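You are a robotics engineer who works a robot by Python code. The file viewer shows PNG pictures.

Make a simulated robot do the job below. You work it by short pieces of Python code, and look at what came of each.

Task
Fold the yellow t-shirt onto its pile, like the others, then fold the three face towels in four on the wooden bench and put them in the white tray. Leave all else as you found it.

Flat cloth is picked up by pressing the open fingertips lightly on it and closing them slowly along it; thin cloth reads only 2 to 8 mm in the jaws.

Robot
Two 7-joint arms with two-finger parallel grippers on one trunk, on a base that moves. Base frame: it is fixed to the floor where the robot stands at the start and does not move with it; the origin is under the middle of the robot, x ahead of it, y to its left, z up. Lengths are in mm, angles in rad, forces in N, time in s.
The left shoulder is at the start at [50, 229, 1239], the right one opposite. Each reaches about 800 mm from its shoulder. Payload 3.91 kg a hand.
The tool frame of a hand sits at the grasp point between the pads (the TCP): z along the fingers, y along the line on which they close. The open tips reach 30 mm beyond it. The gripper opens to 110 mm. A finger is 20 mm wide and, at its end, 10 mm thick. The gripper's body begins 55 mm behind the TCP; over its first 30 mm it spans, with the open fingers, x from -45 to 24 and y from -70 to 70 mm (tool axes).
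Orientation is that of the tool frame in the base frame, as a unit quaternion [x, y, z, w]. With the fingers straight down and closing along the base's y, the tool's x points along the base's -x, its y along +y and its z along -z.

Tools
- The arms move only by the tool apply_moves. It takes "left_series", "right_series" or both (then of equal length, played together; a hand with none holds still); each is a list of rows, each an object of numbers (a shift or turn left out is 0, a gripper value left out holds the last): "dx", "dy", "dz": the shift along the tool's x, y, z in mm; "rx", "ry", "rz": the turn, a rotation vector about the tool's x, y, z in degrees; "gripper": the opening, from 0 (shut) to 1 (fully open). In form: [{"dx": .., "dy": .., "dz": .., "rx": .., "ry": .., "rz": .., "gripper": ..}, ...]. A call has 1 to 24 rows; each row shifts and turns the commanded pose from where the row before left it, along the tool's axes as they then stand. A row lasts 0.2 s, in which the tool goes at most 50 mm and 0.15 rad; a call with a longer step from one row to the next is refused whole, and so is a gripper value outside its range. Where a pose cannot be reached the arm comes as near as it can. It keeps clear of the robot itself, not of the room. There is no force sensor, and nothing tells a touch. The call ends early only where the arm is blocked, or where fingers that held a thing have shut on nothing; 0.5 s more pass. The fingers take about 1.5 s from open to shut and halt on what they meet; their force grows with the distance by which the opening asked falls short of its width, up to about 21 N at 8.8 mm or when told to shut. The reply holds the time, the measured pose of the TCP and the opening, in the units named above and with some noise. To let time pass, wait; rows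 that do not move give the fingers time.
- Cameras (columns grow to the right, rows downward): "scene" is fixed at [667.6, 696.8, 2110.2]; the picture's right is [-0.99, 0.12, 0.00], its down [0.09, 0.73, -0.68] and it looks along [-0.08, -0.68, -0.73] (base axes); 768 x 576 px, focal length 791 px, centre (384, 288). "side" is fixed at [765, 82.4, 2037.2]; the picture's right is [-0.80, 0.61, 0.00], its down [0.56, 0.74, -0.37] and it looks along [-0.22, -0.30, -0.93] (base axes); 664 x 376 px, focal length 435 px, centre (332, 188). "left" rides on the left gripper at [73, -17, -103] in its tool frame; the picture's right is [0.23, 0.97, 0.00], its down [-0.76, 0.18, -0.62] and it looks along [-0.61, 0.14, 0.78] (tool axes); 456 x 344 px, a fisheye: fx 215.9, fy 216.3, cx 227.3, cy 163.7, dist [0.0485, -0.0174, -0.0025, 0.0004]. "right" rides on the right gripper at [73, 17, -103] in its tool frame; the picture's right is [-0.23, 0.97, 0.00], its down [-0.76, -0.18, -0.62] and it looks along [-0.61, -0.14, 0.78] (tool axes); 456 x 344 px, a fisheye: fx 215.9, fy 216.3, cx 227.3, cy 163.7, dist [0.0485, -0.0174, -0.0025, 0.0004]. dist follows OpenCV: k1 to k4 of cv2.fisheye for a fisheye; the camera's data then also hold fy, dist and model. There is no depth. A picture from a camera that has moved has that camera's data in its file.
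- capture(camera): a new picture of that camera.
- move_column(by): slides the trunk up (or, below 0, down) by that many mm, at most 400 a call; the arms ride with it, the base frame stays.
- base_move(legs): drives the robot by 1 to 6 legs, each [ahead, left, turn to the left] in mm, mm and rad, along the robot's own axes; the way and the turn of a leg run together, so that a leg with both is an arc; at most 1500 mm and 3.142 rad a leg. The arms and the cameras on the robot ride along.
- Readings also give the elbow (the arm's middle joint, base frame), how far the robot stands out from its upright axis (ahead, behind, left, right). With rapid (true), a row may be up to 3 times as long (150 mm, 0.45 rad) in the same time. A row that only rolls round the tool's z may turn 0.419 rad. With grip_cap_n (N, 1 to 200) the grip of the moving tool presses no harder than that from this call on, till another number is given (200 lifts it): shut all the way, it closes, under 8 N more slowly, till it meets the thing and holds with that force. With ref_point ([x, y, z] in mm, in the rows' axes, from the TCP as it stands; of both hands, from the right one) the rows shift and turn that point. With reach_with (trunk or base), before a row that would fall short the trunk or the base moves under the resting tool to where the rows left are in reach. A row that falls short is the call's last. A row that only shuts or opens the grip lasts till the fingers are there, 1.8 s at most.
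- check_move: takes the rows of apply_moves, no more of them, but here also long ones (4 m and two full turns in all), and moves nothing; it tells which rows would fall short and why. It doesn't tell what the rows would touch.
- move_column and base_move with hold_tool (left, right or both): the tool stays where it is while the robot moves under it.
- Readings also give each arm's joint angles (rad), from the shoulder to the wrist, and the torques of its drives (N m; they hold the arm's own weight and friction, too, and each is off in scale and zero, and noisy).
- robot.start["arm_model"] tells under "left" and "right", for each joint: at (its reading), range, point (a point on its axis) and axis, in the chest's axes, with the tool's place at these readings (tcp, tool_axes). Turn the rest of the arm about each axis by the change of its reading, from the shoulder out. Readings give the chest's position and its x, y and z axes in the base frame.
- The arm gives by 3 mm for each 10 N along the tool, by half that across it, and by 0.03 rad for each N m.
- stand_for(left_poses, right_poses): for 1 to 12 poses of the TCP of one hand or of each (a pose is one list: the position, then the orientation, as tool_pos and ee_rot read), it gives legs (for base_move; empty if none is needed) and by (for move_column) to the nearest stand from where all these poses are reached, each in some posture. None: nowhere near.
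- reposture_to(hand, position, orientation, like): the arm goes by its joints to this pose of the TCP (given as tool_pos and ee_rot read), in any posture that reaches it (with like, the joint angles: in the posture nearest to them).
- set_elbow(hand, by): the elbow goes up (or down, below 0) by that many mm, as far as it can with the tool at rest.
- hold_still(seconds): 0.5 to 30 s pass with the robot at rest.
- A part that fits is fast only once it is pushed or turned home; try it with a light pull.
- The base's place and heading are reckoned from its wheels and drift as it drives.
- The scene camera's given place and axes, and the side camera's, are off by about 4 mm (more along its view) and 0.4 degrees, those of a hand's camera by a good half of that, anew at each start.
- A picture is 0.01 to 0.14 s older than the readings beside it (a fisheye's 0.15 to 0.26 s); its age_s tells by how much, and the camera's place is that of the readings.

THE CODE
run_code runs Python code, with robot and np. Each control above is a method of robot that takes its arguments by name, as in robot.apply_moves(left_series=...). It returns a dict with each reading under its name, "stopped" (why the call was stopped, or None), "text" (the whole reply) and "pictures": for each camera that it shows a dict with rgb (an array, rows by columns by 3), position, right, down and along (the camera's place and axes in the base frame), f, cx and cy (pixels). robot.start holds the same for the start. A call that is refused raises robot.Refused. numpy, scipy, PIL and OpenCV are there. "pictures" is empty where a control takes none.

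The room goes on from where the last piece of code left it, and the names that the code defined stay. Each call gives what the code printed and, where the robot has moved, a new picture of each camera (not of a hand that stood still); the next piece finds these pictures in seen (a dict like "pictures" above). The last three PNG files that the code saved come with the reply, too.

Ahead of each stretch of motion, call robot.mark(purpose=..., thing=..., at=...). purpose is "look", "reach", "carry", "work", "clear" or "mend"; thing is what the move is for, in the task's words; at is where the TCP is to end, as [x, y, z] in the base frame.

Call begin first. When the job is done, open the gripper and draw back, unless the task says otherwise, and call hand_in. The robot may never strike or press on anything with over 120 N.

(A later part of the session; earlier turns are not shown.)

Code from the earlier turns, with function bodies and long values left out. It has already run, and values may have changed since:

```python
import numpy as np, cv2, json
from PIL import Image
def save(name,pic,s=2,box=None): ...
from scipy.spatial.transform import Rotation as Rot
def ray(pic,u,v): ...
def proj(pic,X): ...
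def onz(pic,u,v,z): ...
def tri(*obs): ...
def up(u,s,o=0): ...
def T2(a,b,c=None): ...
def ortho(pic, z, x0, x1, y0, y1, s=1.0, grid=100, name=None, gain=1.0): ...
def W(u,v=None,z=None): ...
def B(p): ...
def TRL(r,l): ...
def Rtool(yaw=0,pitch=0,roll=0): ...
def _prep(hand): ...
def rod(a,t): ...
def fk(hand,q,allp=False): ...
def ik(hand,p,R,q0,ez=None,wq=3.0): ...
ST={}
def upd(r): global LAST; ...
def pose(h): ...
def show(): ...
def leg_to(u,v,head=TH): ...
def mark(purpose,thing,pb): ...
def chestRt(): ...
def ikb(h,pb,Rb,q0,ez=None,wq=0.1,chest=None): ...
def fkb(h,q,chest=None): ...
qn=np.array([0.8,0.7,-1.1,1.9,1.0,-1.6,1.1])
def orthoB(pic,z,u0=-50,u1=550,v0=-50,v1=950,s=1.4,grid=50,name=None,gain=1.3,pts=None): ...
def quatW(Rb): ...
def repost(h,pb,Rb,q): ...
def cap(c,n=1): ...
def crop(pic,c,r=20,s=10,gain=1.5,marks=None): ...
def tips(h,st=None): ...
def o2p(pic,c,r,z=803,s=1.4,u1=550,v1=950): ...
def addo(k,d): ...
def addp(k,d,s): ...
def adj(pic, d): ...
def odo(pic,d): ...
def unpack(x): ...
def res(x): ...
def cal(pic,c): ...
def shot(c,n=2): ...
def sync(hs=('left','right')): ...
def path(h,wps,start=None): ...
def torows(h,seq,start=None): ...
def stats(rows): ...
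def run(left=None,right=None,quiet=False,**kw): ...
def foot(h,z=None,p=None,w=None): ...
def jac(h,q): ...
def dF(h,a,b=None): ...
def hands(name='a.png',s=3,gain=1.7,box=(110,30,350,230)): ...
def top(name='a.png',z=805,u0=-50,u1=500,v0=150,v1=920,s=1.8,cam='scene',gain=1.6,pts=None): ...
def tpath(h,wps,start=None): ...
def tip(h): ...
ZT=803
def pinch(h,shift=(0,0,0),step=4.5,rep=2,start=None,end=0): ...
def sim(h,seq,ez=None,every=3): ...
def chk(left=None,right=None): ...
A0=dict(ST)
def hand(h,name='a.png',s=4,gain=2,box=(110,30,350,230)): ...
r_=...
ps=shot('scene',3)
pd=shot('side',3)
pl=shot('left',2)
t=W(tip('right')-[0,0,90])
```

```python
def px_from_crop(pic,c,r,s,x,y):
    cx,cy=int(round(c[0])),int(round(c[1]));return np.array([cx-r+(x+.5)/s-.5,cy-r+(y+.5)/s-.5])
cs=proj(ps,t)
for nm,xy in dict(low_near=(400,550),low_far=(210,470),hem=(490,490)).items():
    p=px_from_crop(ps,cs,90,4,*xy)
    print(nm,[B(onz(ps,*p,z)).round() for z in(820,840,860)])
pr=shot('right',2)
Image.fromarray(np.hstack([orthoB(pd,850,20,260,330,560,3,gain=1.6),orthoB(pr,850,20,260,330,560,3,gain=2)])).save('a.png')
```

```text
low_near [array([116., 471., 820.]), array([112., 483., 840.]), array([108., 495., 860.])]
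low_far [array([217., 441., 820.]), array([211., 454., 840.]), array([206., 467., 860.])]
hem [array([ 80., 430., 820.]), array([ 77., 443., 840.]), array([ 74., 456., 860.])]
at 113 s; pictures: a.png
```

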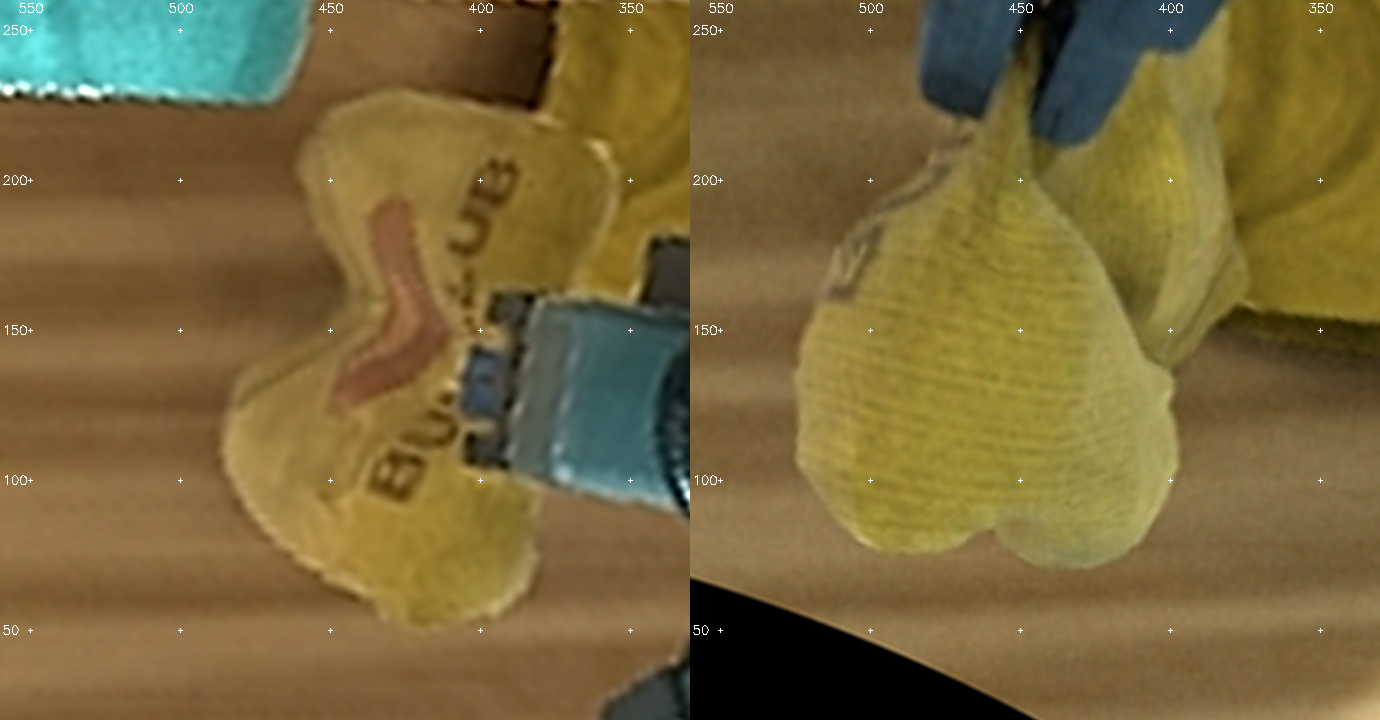

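```python
r_=tpath('right',[(6,(172,428,1014),Rtool(-8,5,56),None),(3,(238,418,1006),Rtool(-8,5,62),None),(3,(234,350,985),Rtool(-8,5,56),None),(4,(225,280,928),Rtool(-8,4,42),None),(5,(217,212,858),Rtool(-8,3,26),None)])
chk(right=r_);_=sim('right',r_,every=3)
mark('carry','yellow t-shirt',r_[-1][0])
run(right=r_)
ps=shot('scene',3);pd=shot('side',3);pr=shot('right',3)
PILE=[(326,340),(292,186),(139,206),(162,382),(198,388),(291,374)]
Image.fromarray(np.hstack([orthoB(p,z,100,370,150,450,2.2,gain=g,pts=PILE) for p,g,z in[(ps,2,846),(pr,2,846)]])).save('a.png')
```

```text
right 21 (np.float64(29.9), np.float64(0.122))
every row is in reach
right 2 [ 1.    1.17 -1.04  2.02  1.76 -1.18  0.89] 0.0 elb [ -97.  112. 1173.] wr [ 129.  309. 1197.]
right 5 [ 0.78  1.18 -0.93  1.8   2.17 -1.03  0.44] 0.0 elb [-115.  110. 1153.] wr [ 153.  246. 1137.]
right 8 [ 0.84  0.98 -0.91  1.44  2.24 -1.17  0.29] 0.0 elb [ -70.  142. 1124.] wr [ 219.  225. 1109.]
right 11 [ 0.85  1.05 -0.91  1.34  2.21 -1.28  0.19] 0.0 elb [ -82.  130. 1136.] wr [ 215.  168. 1108.]
right 14 [ 0.86  1.07 -0.97  1.26  2.08 -1.33  0.12] 0.0 elb [ -86.  126. 1142.] wr [ 211.  139. 1097.]
right 17 [ 0.87  1.08 -1.02  1.19  1.95 -1.32  0.07] 0.0 elb [ -86.  126. 1142.] wr [ 208.  123. 1078.]
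right 20 [ 0.87  1.06 -1.08  1.13  1.81 -1.27  0.04] 0.0 elb [ -83.  129. 1138.] wr [ 205.  116. 1056.]
right at [214.4 199.2 885. ] err [-1.   0.3  0.1] rot [ 0.002  0.    -0.004] open 4.3 elb [ -85.  128. 1138.] q [ 0.87  1.07 -1.09  1.14  1.81 -1.27  0.05] tq [10.19, 7.79, 4.58, 1.4, 0.24, 0.04, 0.07]
t 117.7 chest [-268.  619. 1238.]
at 118 s; pictures: scene, right, side, a.png
```

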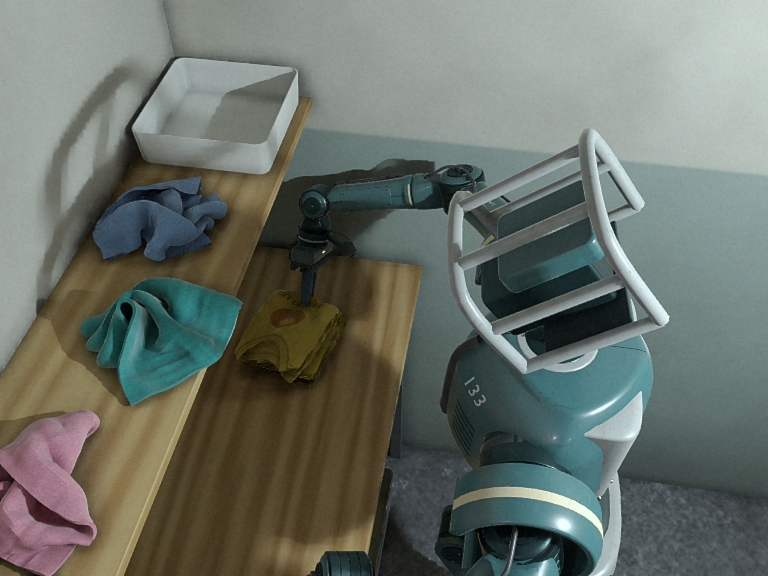

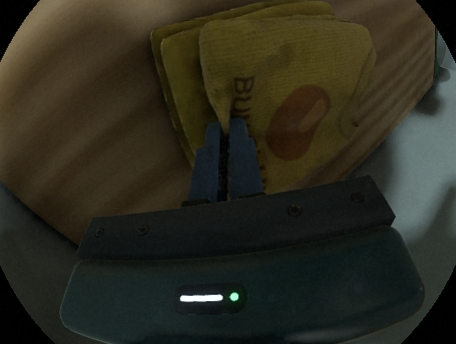

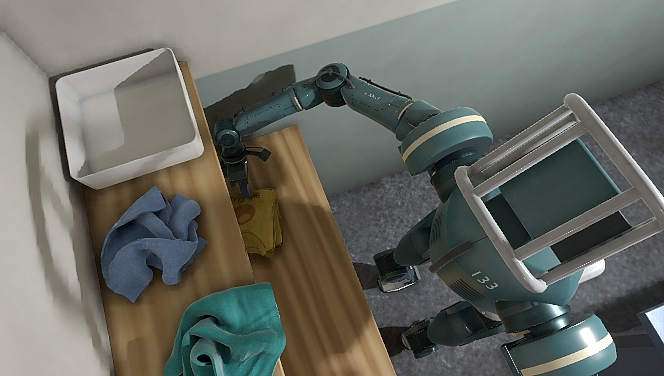

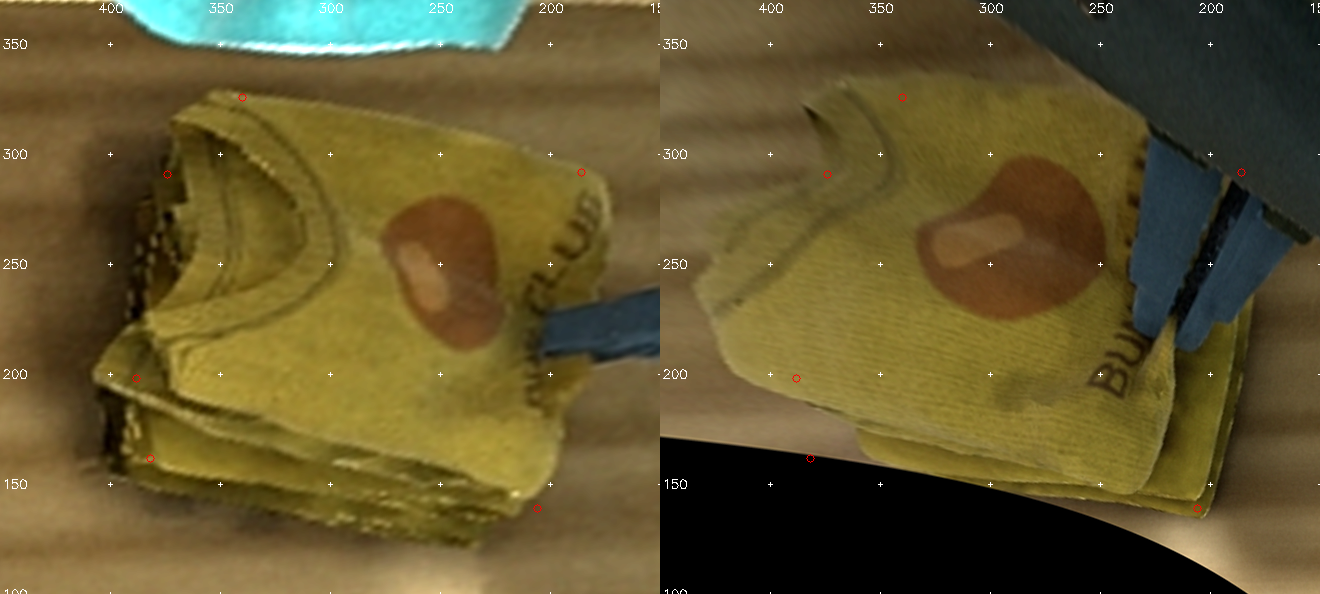

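```python
Image.fromarray(np.hstack([orthoB(p,z,100,370,150,450,2.2,gain=g,pts=PILE) for p,g,z in[(ps,2,862),(pr,2,862)]])).save('a.png')
pl=shot('left',3)
c=W(230,290,850)
Image.fromarray(np.hstack([crop(ps,proj(ps,c),70,5,2.2),crop(pd,proj(pd,c),44,8,1.8)[:700]])).save('b.png')
```

```text
at 118 s; pictures: a.png, b.png
```

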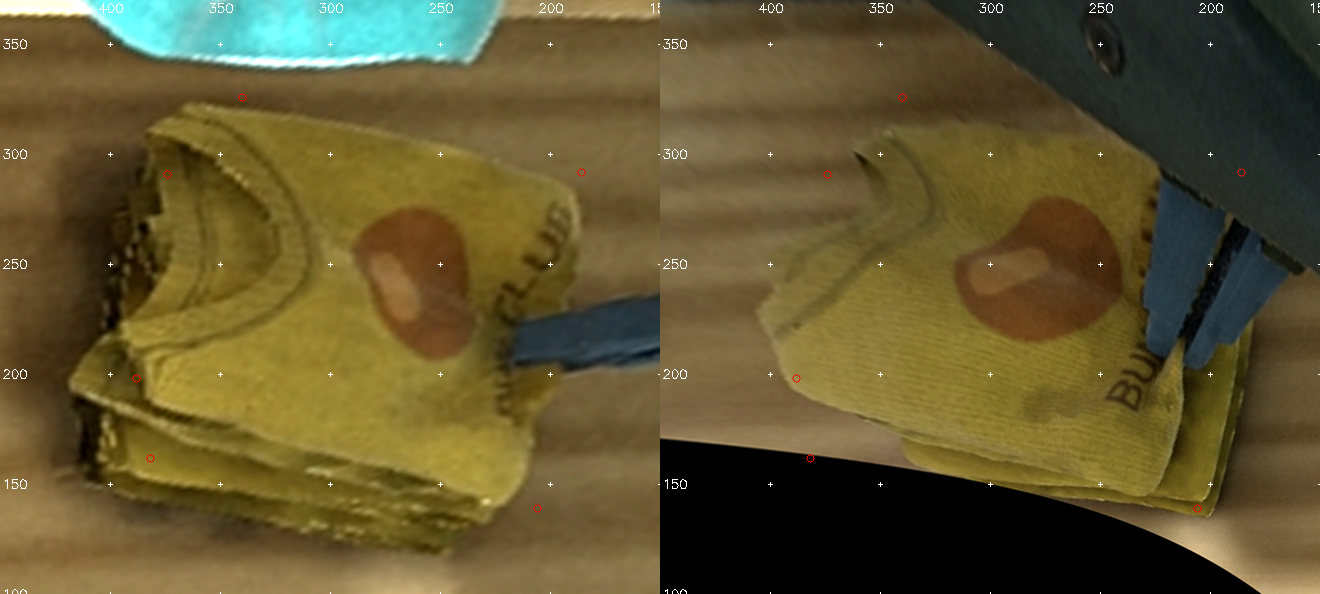

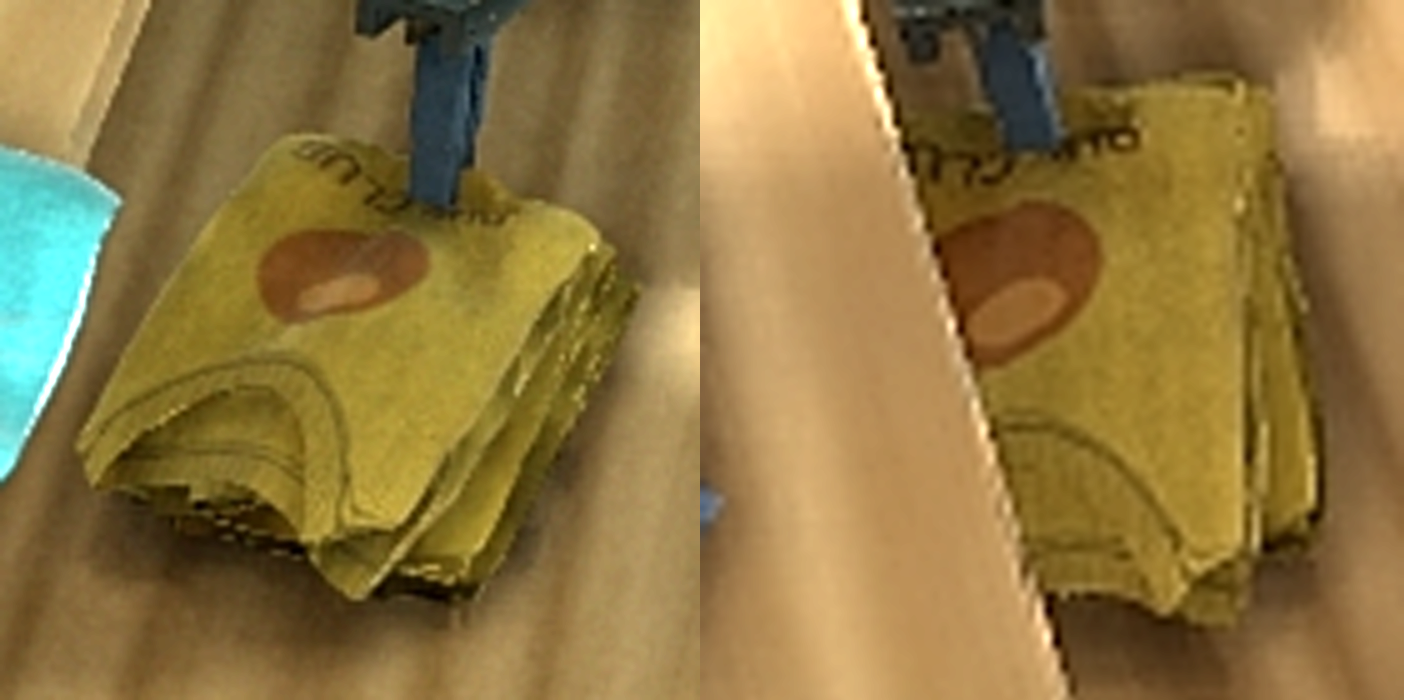

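```python
r_=tpath('right',[(3,(215,200,851),Rtool(-8,3,28),None),(3,(214,196,854),None,22),(3,(208,178,868),Rtool(-8,3,18),26),(4,(150,205,930),Rtool(-5,10,5),40)])
chk(right=r_)
mark('clear','yellow t-shirt',r_[-1][0])
run(right=r_)
ps=shot('scene',3);pd=shot('side',3);pr=shot('right',3)
Image.fromarray(np.hstack([orthoB(p,z,100,370,150,450,2.2,gain=g,pts=PILE) for p,g,z in[(ps,2,855),(pr,2,855)]])).save('a.png')
Image.fromarray(np.hstack([crop(ps,proj(ps,c),70,5,2.2),crop(pr,proj(pr,c),88,4,2)[:700]])).save('b.png')
```

```text
right 13 (np.float64(32.9), np.float64(0.067))
every row is in reach
right at [144.7 203.2 959.1] err [-0.   0.8 -0.3] rot [-0.     0.002 -0.006] open 40.1 elb [-165.   86. 1206.] q [ 0.88  1.43 -1.11  1.86  1.43 -1.18  0.52] tq [7.21, 7.76, 5.55, 1.24, -0.03, 0.25, 0.0]
t 120.9 chest [-268.  619. 1238.]
at 121 s; pictures: scene, right, side, a.png, b.png
```

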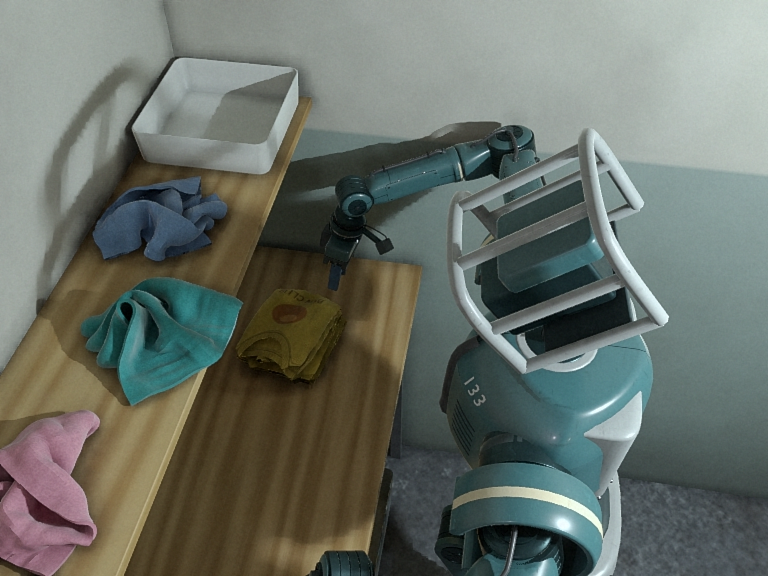

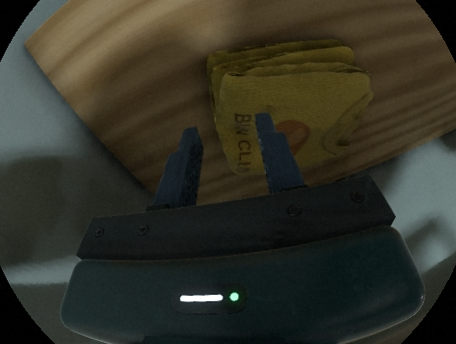

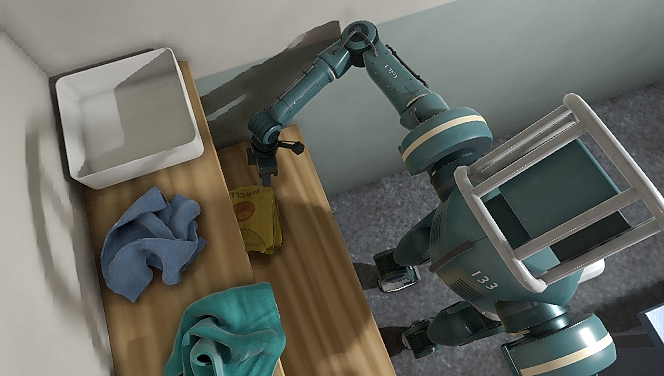

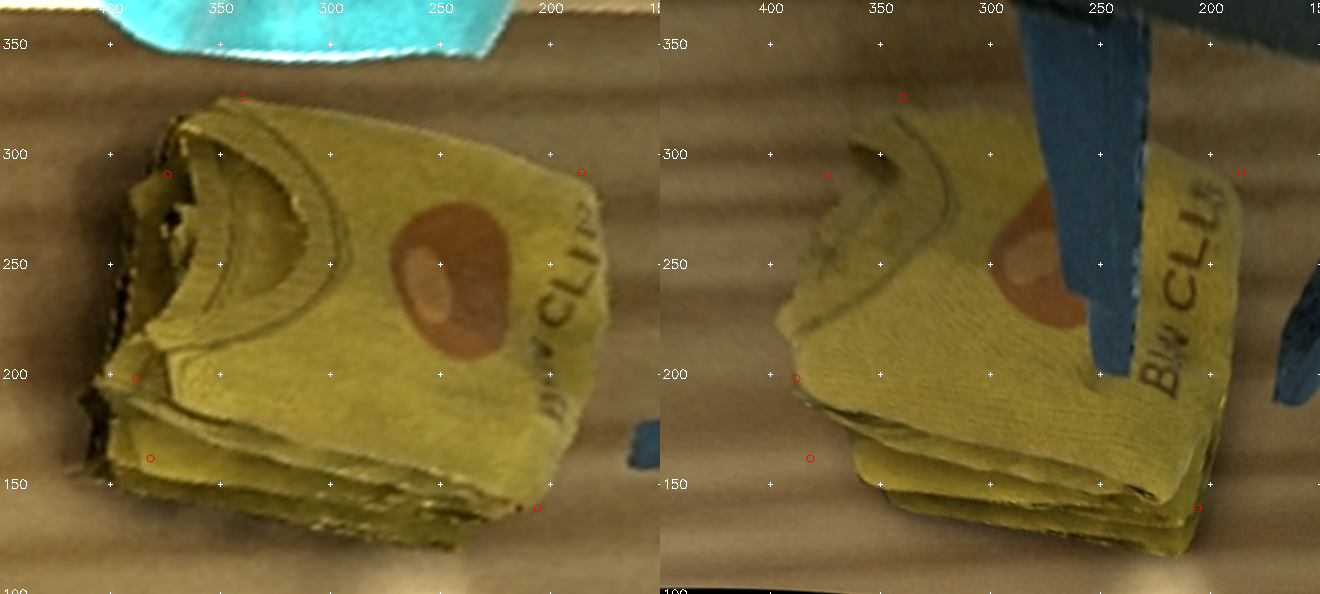

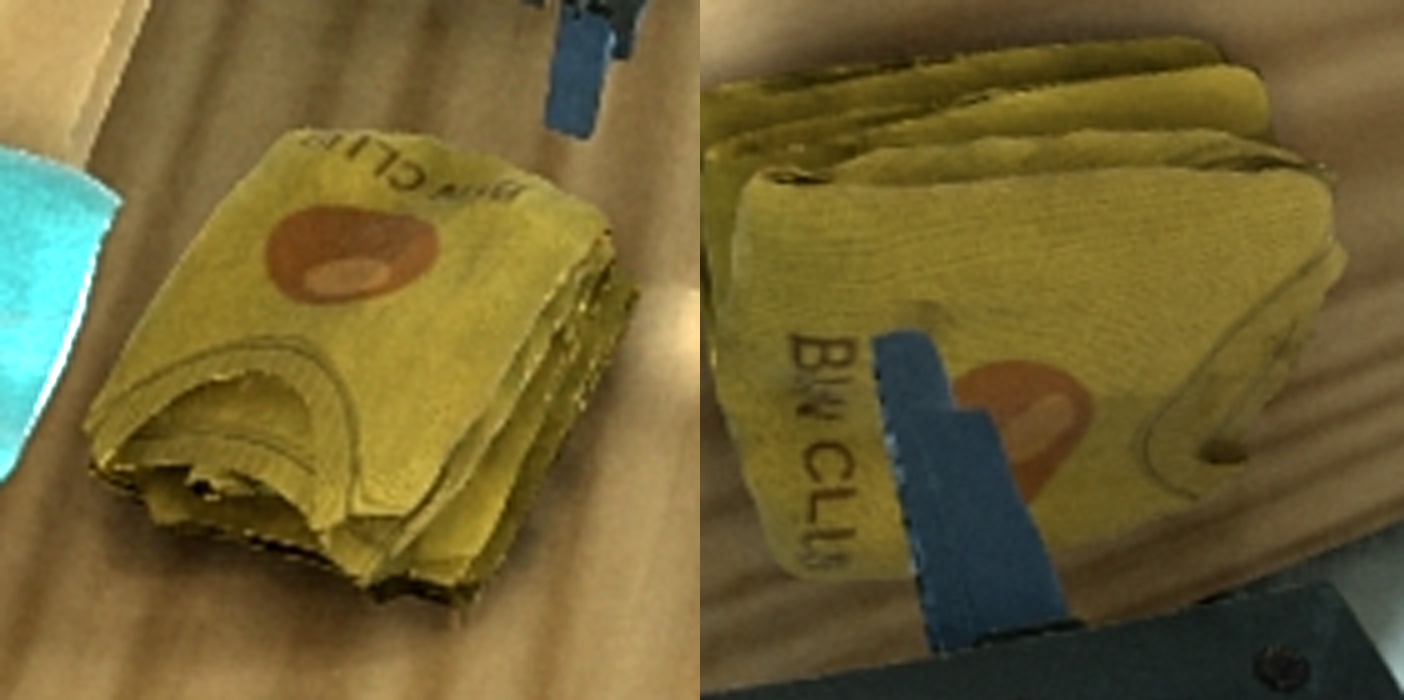

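```python
ps=shot('scene',6);pd=shot('side',6);SH0=(ps,pd)
Image.fromarray(np.hstack([crop(ps,(160,220),80,5,1.5),crop(pd,(152,245),67,6,1.4)[:800]])).save('a.png')
Image.fromarray(np.hstack([crop(ps,(160,340),90,4,1.5),crop(pd,(222,330),72,5,1.4)])).save('b.png')
Image.fromarray(crop(ps,(60,490),90,5,1.3)).save('c.png')
```

```text
at 121 s; pictures: a.png, b.png, c.png
```

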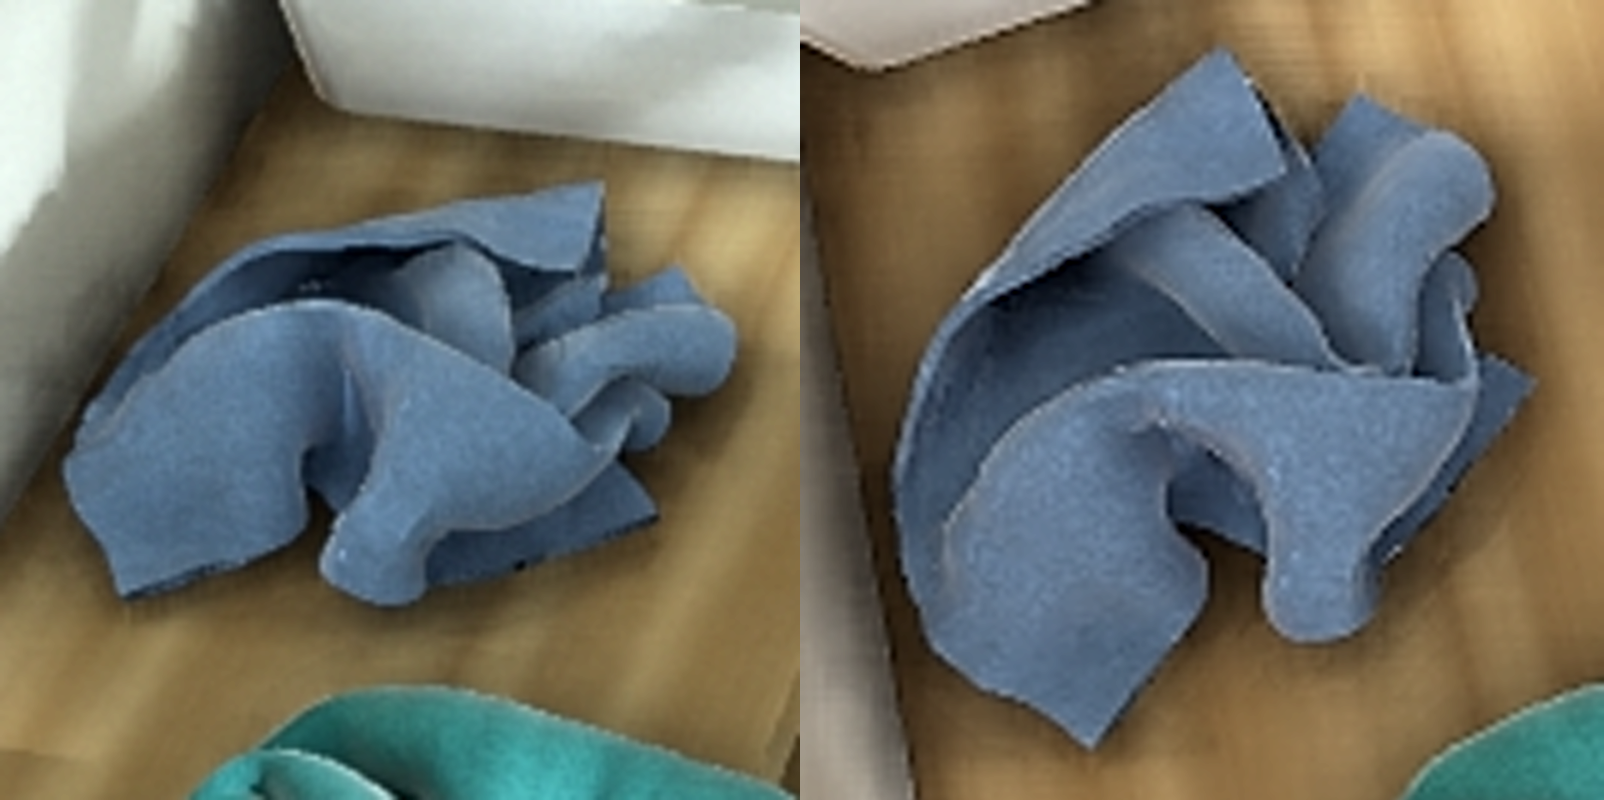

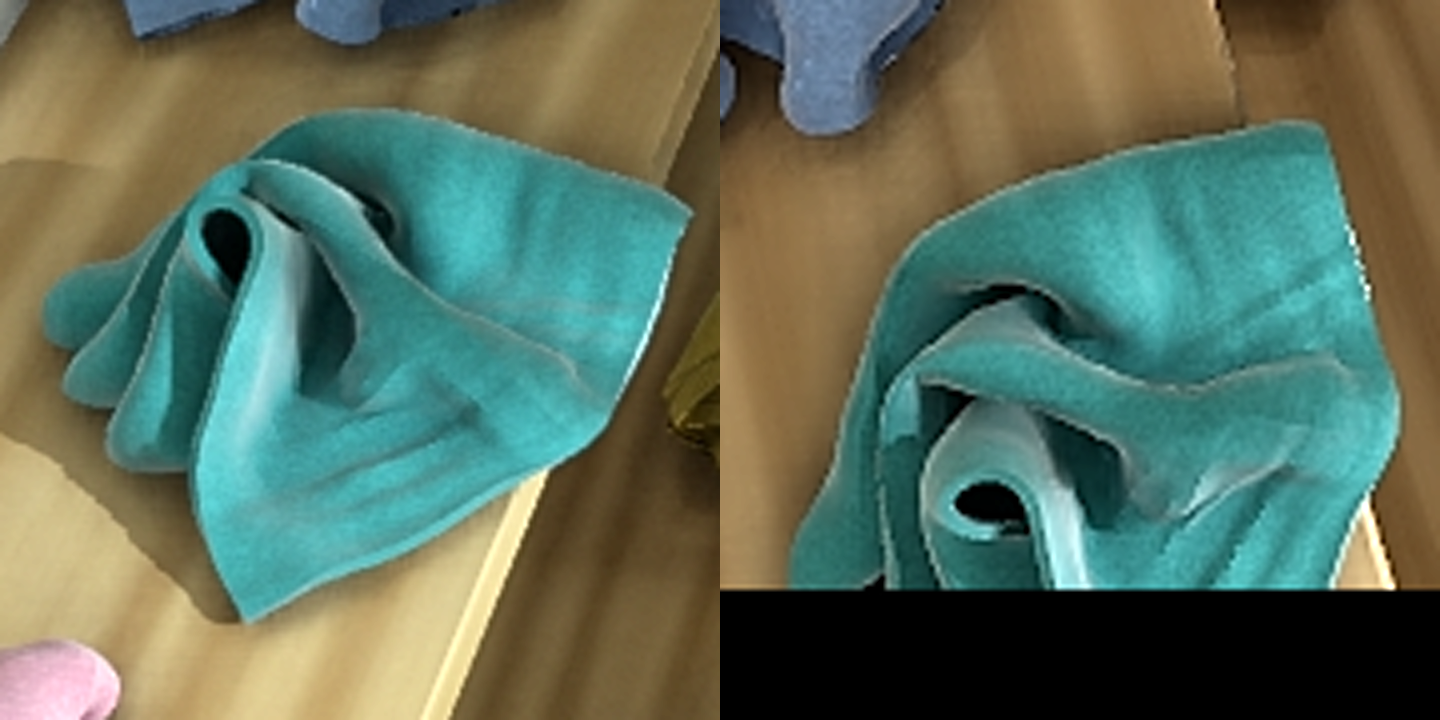

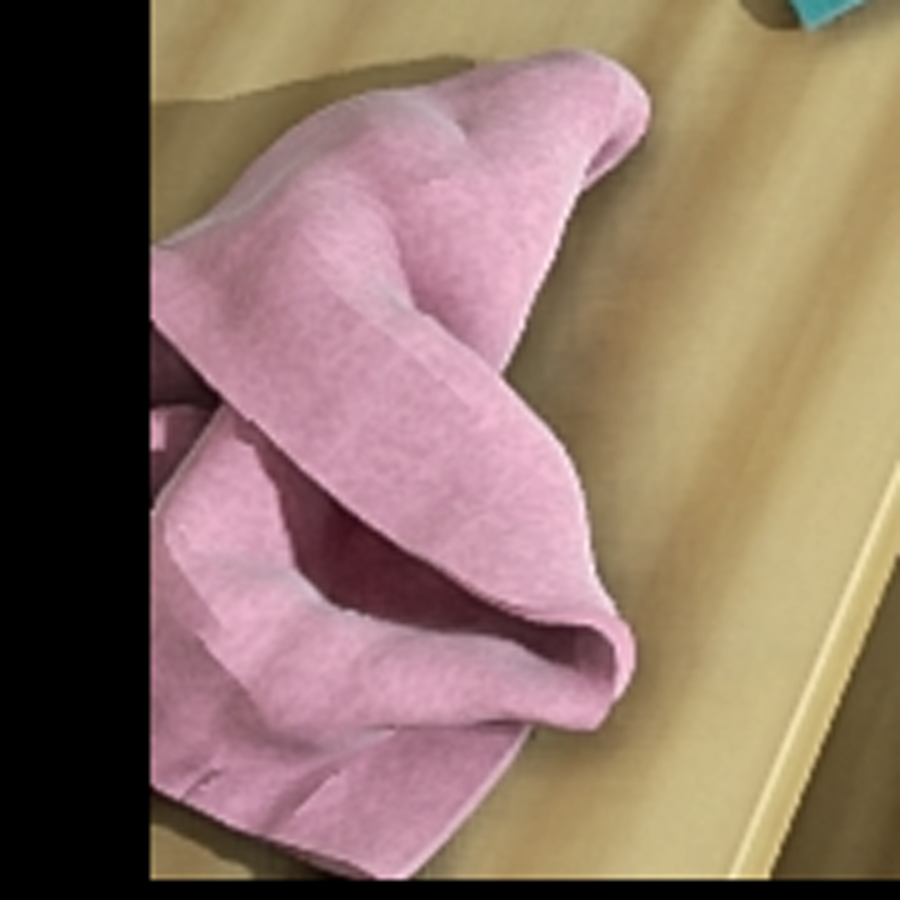

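```python
def T3(a,b,ca,ra,sa,cb,rb,sb):
    X,e=tri((ps,*px_from_crop(ps,ca,ra,sa,*a)),(pd,*px_from_crop(pd,cb,rb,sb,*b)));return B(X).round(1),e
tb=lambda a,b:T3(a,(b[0]-800,b[1]),(160,220),80,5,(152,245),67,6)
print('blue c1',tb((127,598),(1090,748)),'c2',tb((658,517),(1535,382)),'c3',tb((675,265),(1360,93)),'c4',tb((578,268),(1285,170)),'bend',tb((603,182),(1222,48)))
tt=lambda a,b:T3(a,(b[0]-720,b[1]),(160,340),90,4,(222,330),72,5)
print('teal A',tt((693,212),(1325,125)),'bend',tt((600,438),(1397,440)),'hole',tt((226,245),(985,502)),'cross',tt((548,468),(1368,495)))
for z in(1226,1232): print('B',B(onz(ps,*px_from_crop(ps,(160,340),90,4,247,623),z)))
orthoB(ps,1228,150,520,0,1050,1.3,name='a.png',gain=1.3);orthoB(pd,1228,150,520,0,1050,1.3,name='b.png',gain=1.3);
```

```text
blue c1 (array([ 438.5,  491.2, 1231.9]), [0.6, 0.6]) c2 (array([ 286.5,  430.2, 1232.6]), [0.2, 0.2]) c3 (array([ 314.6,  318.6, 1238.1]), [1.2, 1.2]) c4 (array([ 338.4,  342.9, 1253.7]), [0.1, 0.1]) bend (array([ 349.7,  290.1, 1245.1]), [0.6, 0.6])
teal A (array([ 198.8,  547.9, 1239.3]), [1.0, 1.0]) bend (array([ 204.3,  656.7, 1242.3]), [3.6, 3.6]) hole (array([ 331.6,  632.4, 1292.1]), [0.3, 0.3]) cross (array([ 219.2,  669.6, 1239.1]), [3.7, 3.7])
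B [ 299.356  736.953 1226.   ]
B [ 296.455  740.553 1232.   ]
at 121 s; pictures: a.png, b.png
```

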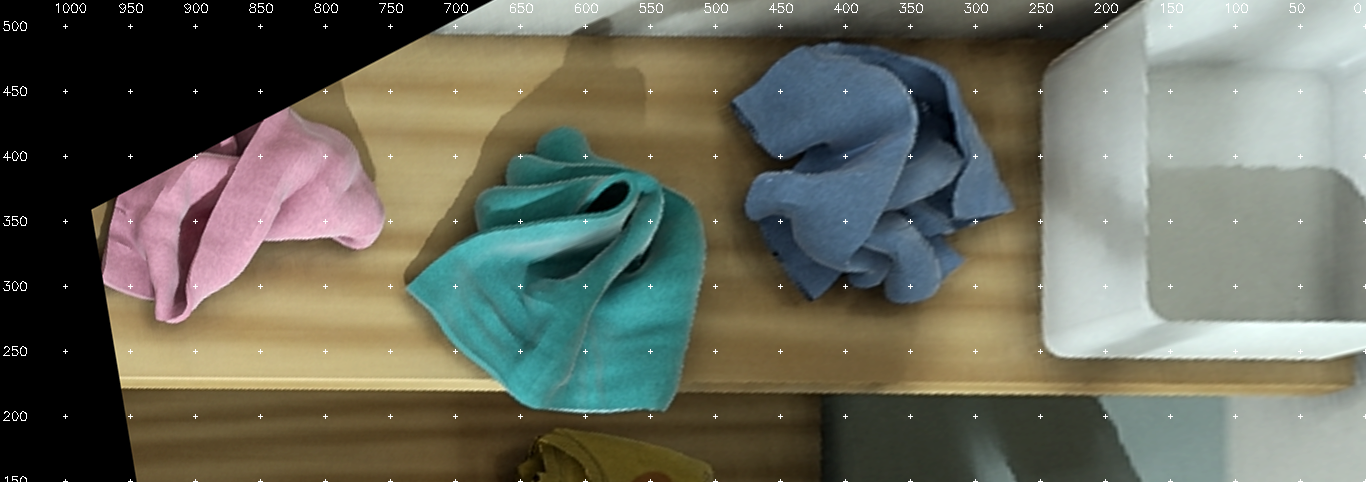

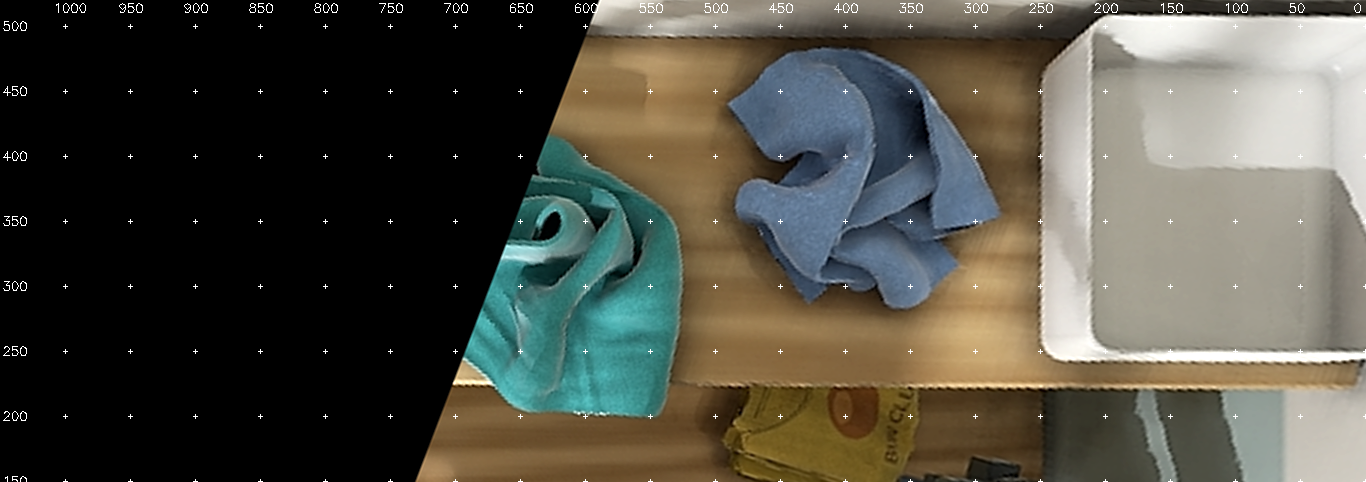

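```python
def test(h,tp,R,chest_z=1238,q0=None):
    best=[]
    for ez in (None,1200,1300,1400):
        q,e,er=ikb(h,np.array(tp,float)-30*R[:,2],R,qn if q0 is None else q0,ez=ez,chest=(-268,619,chest_z),wq=0.3)
        best.append((round(e,1),round(er,3),q.round(2).tolist(),fkb(h,q,(-268,619,chest_z))[2][3].round().tolist()))
    print(h,tp,chest_z);[print('    ',b) for b in best[::1] ]
for cz in(1238,1280):
    test('left',(290,722,1225),Rtool(-136,0),cz)
    test('left',(290,722,1300),Rtool(-136,15),cz)
    test('right',(430,140,1390),Rtool(90,55),cz)
    test('right',(300,140,1245),Rtool(90,15),cz)
test('right',(215,560,1238),Rtool(90,90))
```

```text
left (290, 722, 1225) 1238
     (np.float64(0.0), np.float64(0.0), [1.84, 0.21, -1.3, 0.93, 1.59, -1.99, -1.62], [77.0, 896.0, 1323.0])
     (np.float64(1.2), np.float64(0.003), [1.83, 0.22, -1.29, 0.94, 1.58, -1.99, -1.61], [77.0, 897.0, 1321.0])
     (np.float64(0.2), np.float64(0.001), [1.83, 0.21, -1.29, 0.93, 1.59, -1.99, -1.62], [77.0, 896.0, 1323.0])
     (np.float64(0.0), np.float64(0.0), [2.15, 0.19, -2.01, 0.93, 2.2, -1.68, -1.72], [44.0, 889.0, 1400.0])
left (290, 722, 1300) 1238
     (np.float64(0.0), np.float64(0.0), [1.9, 0.25, -1.15, 1.09, 1.42, -1.99, -1.56], [67.0, 909.0, 1345.0])
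     (np.float64(1.3), np.float64(0.004), [1.9, 0.26, -1.14, 1.09, 1.41, -1.99, -1.56], [68.0, 909.0, 1343.0])
     (np.float64(0.4), np.float64(0.001), [1.9, 0.25, -1.15, 1.09, 1.42, -1.99, -1.56], [67.0, 909.0, 1345.0])
     (np.float64(0.0), np.float64(0.0), [2.14, 0.3, -1.61, 1.09, 1.81, -1.75, -1.57], [37.0, 920.0, 1400.0])
right (430, 140, 1390) 1238
     (np.float64(0.0), np.float64(0.0), [1.94, 0.65, -0.95, 0.54, 1.14, -1.29, -1.77], [17.0, 215.0, 1341.0])
     (np.float64(2.6), np.float64(0.005), [1.79, 0.48, -0.11, 0.59, 0.4, -1.46, -1.91], [47.0, 248.0, 1317.0])
     (np.float64(0.6), np.float64(0.001), [1.81, 0.48, -0.13, 0.55, 0.42, -1.44, -1.92], [45.0, 248.0, 1323.0])
     (np.float64(0.0), np.float64(0.0), [2.3, 0.64, -2.28, 0.54, 2.27, -1.0, -1.81], [-16.0, 217.0, 1399.0])
right (300, 140, 1245) 1238
     (np.float64(0.0), np.float64(0.0), [1.76, 0.84, -1.0, 0.89, 1.19, -1.93, -1.61], [-5.0, 170.0, 1290.0])
     (np.float64(0.8), np.float64(0.002), [1.68, 0.81, -0.8, 0.89, 1.04, -1.99, -1.64], [5.0, 177.0, 1276.0])
     (np.float64(0.0), np.float64(0.0), [1.83, 0.87, -1.16, 0.89, 1.3, -1.88, -1.59], [-12.0, 166.0, 1300.0])
     (np.float64(0.0), np.float64(0.0), [2.4, 0.76, -2.5, 0.89, 2.21, -1.47, -1.67], [-48.0, 186.0, 1399.0])
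left (290, 722, 1225) 1280
     (np.float64(0.0), np.float64(0.0), [1.7, 0.24, -1.19, 1.04, 1.47, -1.99, -1.58], [84.0, 905.0, 1326.0])
     (np.float64(1.2), np.float64(0.003), [1.69, 0.25, -1.18, 1.05, 1.46, -1.99, -1.57], [84.0, 906.0, 1324.0])
     (np.float64(0.2), np.float64(0.001), [1.69, 0.24, -1.19, 1.04, 1.46, -1.99, -1.57], [84.0, 905.0, 1325.0])
     (np.float64(0.0), np.float64(0.0), [1.99, 0.27, -1.78, 1.04, 1.96, -1.7, -1.62], [61.0, 912.0, 1400.0])
left (290, 722, 1300) 1280
     (np.float64(0.0), np.float64(0.0), [1.77, 0.29, -1.08, 1.22, 1.34, -1.99, -1.51], [76.0, 920.0, 1349.0])
     (np.float64(1.4), np.float64(0.004), [1.76, 0.29, -1.07, 1.23, 1.33, -1.99, -1.51], [76.0, 920.0, 1347.0])
     (np.float64(0.5), np.float64(0.001), [1.77, 0.29, -1.08, 1.22, 1.33, -1.99, -1.51], [76.0, 920.0, 1348.0])
     (np.float64(0.0), np.float64(0.0), [1.98, 0.35, -1.45, 1.22, 1.64, -1.78, -1.49], [54.0, 936.0, 1400.0])
right (430, 140, 1390) 1280
     (np.float64(0.0), np.float64(0.0), [1.79, 0.77, -0.92, 0.77, 1.15, -1.27, -1.67], [9.0, 187.0, 1343.0])
     (np.float64(1.8), np.float64(0.004), [1.6, 0.49, -0.02, 0.79, 0.4, -1.49, -1.9], [55.0, 244.0, 1309.0])
     (np.float64(0.2), np.float64(0.0), [1.62, 0.5, -0.04, 0.77, 0.42, -1.49, -1.89], [54.0, 243.0, 1312.0])
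     (np.float64(0.0), np.float64(0.0), [2.15, 0.81, -1.85, 0.77, 1.8, -1.0, -1.64], [-25.0, 178.0, 1400.0])
right (300, 140, 1245) 1280
     (np.float64(0.0), np.float64(0.0), [1.63, 0.91, -0.97, 1.01, 1.22, -1.87, -1.56], [-15.0, 156.0, 1304.0])
     (np.float64(0.8), np.float64(0.002), [1.49, 0.82, -0.62, 1.01, 0.96, -1.99, -1.63], [3.0, 172.0, 1277.0])
     (np.float64(0.0), np.float64(0.0), [1.61, 0.9, -0.92, 1.01, 1.18, -1.89, -1.57], [-12.0, 158.0, 1300.0])
     (np.float64(0.0), np.float64(0.0), [2.25, 0.91, -2.19, 1.01, 1.94, -1.48, -1.56], [-52.0, 157.0, 1400.0])
right (215, 560, 1238) 1238
     (np.float64(0.0), np.float64(0.0), [1.74, 0.46, -1.72, 2.35, 0.11, -1.87, 0.17], [66.0, 271.0, 1284.0])
     (np.float64(0.0), np.float64(0.0), [1.43, 0.46, -1.45, 2.35, -0.09, -1.88, -0.14], [66.0, 270.0, 1200.0])
     (np.float64(0.0), np.float64(0.0), [1.8, 0.45, -1.77, 2.35, 0.15, -1.87, 0.22], [64.0, 274.0, 1300.0])
     (np.float64(0.0), np.float64(0.0), [2.17, 0.32, -2.08, 2.35, 0.39, -1.77, 0.6], [35.0, 310.0, 1400.0])
at 121 s; pictures: none, as the robot has not moved
```

```python
def Rz(a): return Rot.from_euler('z',a,degrees=True).as_matrix()
l=tpath('left',[(6,(140,820,1080),Rtool(-75,20),None),(6,(170,790,1270),Rtool(-105,28),50),(6,(270,750,1295),Rtool(-136,14),42)])
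r_=tpath('right',[(7,(170,400,1040),Rtool(35,33),None),(6,(172,530,1160),Rtool(68,58),None),(5,(172,558,1238),Rtool(90,80),44)])
_=sim('left',l);_=sim('right',r_)
chk(l,r_)
mark('reach','teal face towel',r_[-1][0])
run(l,r_)
hands('a.png',2,1.4,(0,0,456,260))
```

```text
left 2 [ 1.57  1.15 -1.7   2.41  1.18 -1.4   0.26] 0.0 elb [ -74. 1123. 1236.] wr [  35.  844. 1207.]
left 5 [ 1.75  1.02 -1.58  2.29  1.4  -1.51 -0.03] 0.0 elb [ -41. 1101. 1270.] wr [  65.  820. 1287.]
left 8 [ 1.96  0.9  -1.44  2.15  1.61 -1.68 -0.32] 0.0 elb [ -26. 1079. 1319.] wr [  66.  802. 1392.]
left 11 [ 2.07  0.8  -1.37  1.98  1.67 -1.76 -0.64] 0.0 elb [ -18. 1056. 1353.] wr [  67.  790. 1464.]
left 14 [ 2.06  0.64 -1.38  1.68  1.71 -1.81 -1.04] 0.0 elb [  10. 1018. 1364.] wr [ 130.  775. 1493.]
left 17 [ 2.04  0.41 -1.42  1.23  1.69 -1.86 -1.52] 0.0 elb [  42.  953. 1373.] wr [ 217.  750. 1508.]
right 2 [ 0.95  1.33 -1.09  2.15  1.15 -1.3   0.62] 0.0 elb [-137.   93. 1193.] wr [  88.  291. 1181.]
right 5 [ 1.07  1.14 -1.11  2.33  0.96 -1.49  0.61] 0.0 elb [ -85.  116. 1175.] wr [  60.  376. 1214.]
right 8 [ 1.23  0.86 -1.19  2.42  0.78 -1.74  0.57] 0.0 elb [ -10.  168. 1173.] wr [  26.  458. 1244.]
right 11 [ 1.43  0.59 -1.3   2.43  0.67 -1.92  0.45] 0.0 elb [  49.  233. 1205.] wr [  -6.  522. 1271.]
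right 14 [ 1.61  0.47 -1.42  2.43  0.56 -1.99  0.32] 0.0 elb [  68.  267. 1252.] wr [ -30.  550. 1280.]
right 17 [ 1.81  0.43 -1.58  2.45  0.44 -1.98  0.2 ] 0.0 elb [  65.  280. 1305.] wr [ -45.  558. 1276.]
left 18 (np.float64(39.6), np.float64(0.099))
right 18 (np.float64(34.5), np.float64(0.12))
every row is in reach
left at [ 262.3  749.4 1324.7] err [-0.4 -0.6  0.6] rot [ 0.003  0.006 -0.001] open 43.4 elb [  40.  952. 1378.] q [ 2.06  0.4  -1.45  1.22  1.72 -1.85 -1.52] tq [13.75, -0.11, 5.28, -1.2, -0.27, 0.27, 0.09]
right at [ 143.2  558.8 1242.7] err [ 0.7  0.8 -0.5] rot [-0.002  0.003 -0.003] open 43.0 elb [  43.  288. 1373.] q [ 2.06  0.4  -1.79  2.45  0.6  -1.86  0.42] tq [9.24, 1.28, 4.19, -1.55, -0.84, -0.31, 0.02]
t 125.0 chest [-268.  619. 1239.]
at 125 s; pictures: scene, right, left, side, a.png
```

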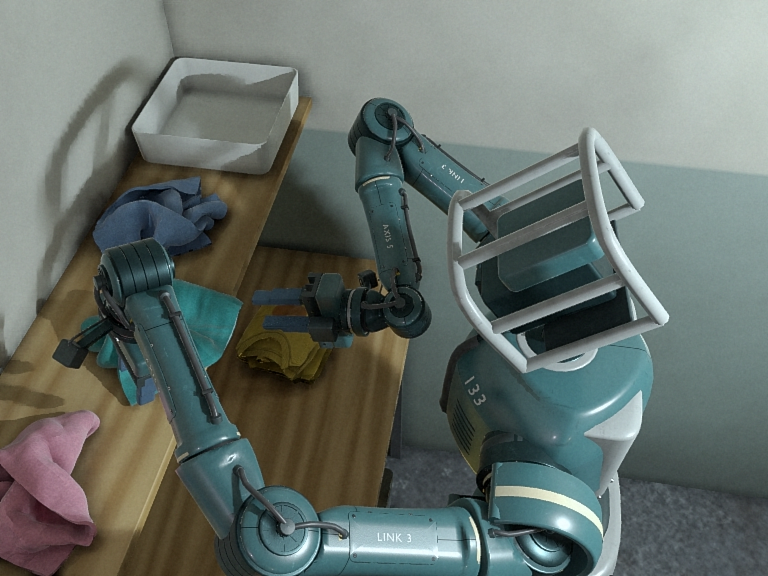

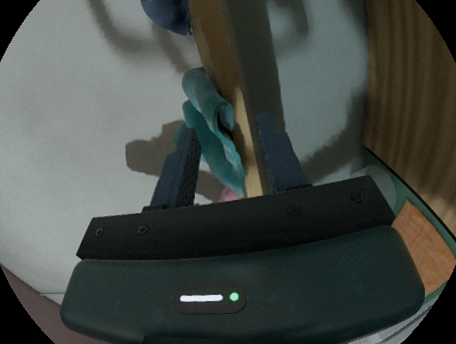

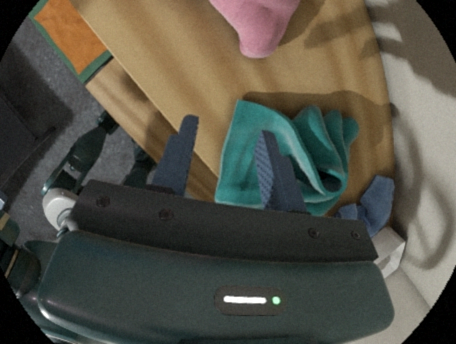

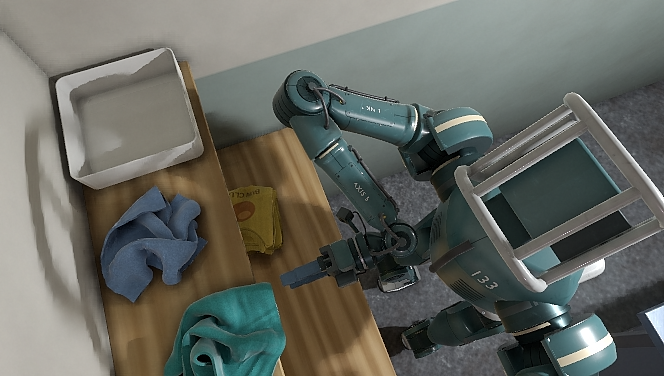

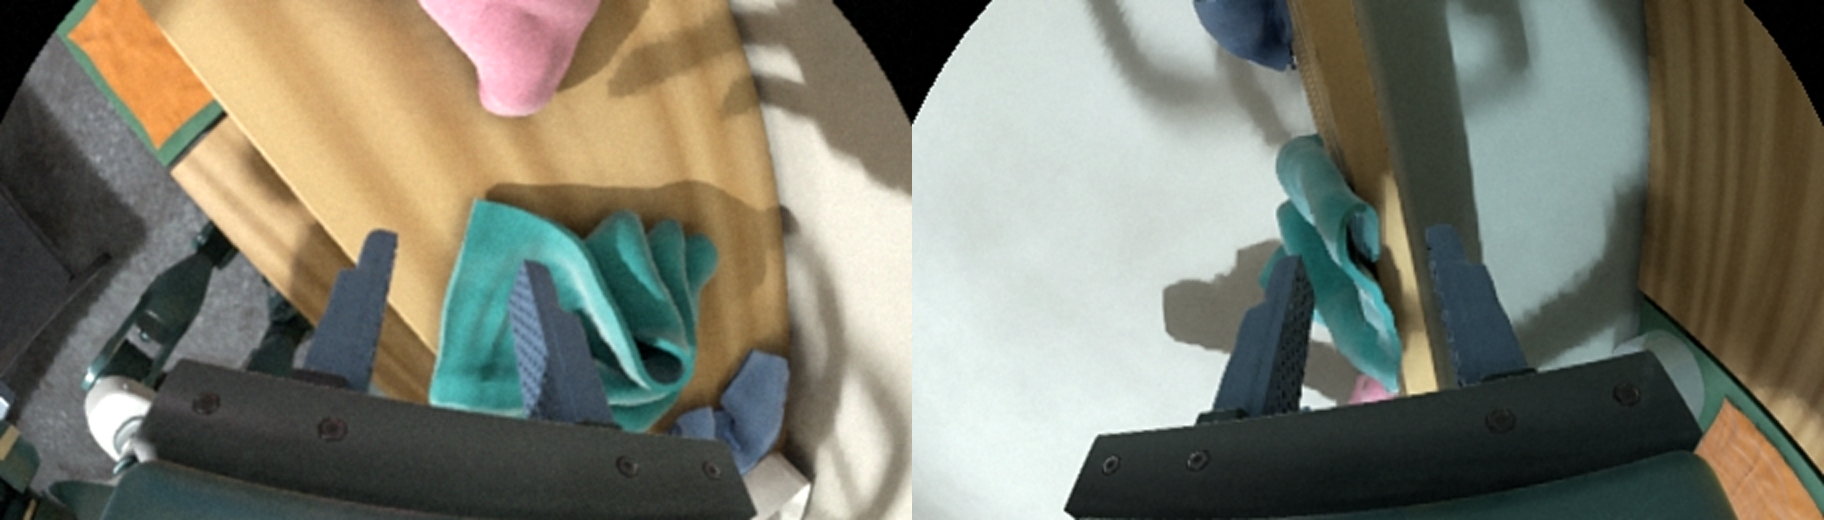

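```python
pl=shot('left',5);pr=shot('right',5)
Image.fromarray(crop(pr,(215,130),70,8,1.7)).save('a.png')
Image.fromarray(crop(pl,(285,150),85,7,1.3)).save('b.png')
```

```text
at 125 s; pictures: a.png, b.png
```

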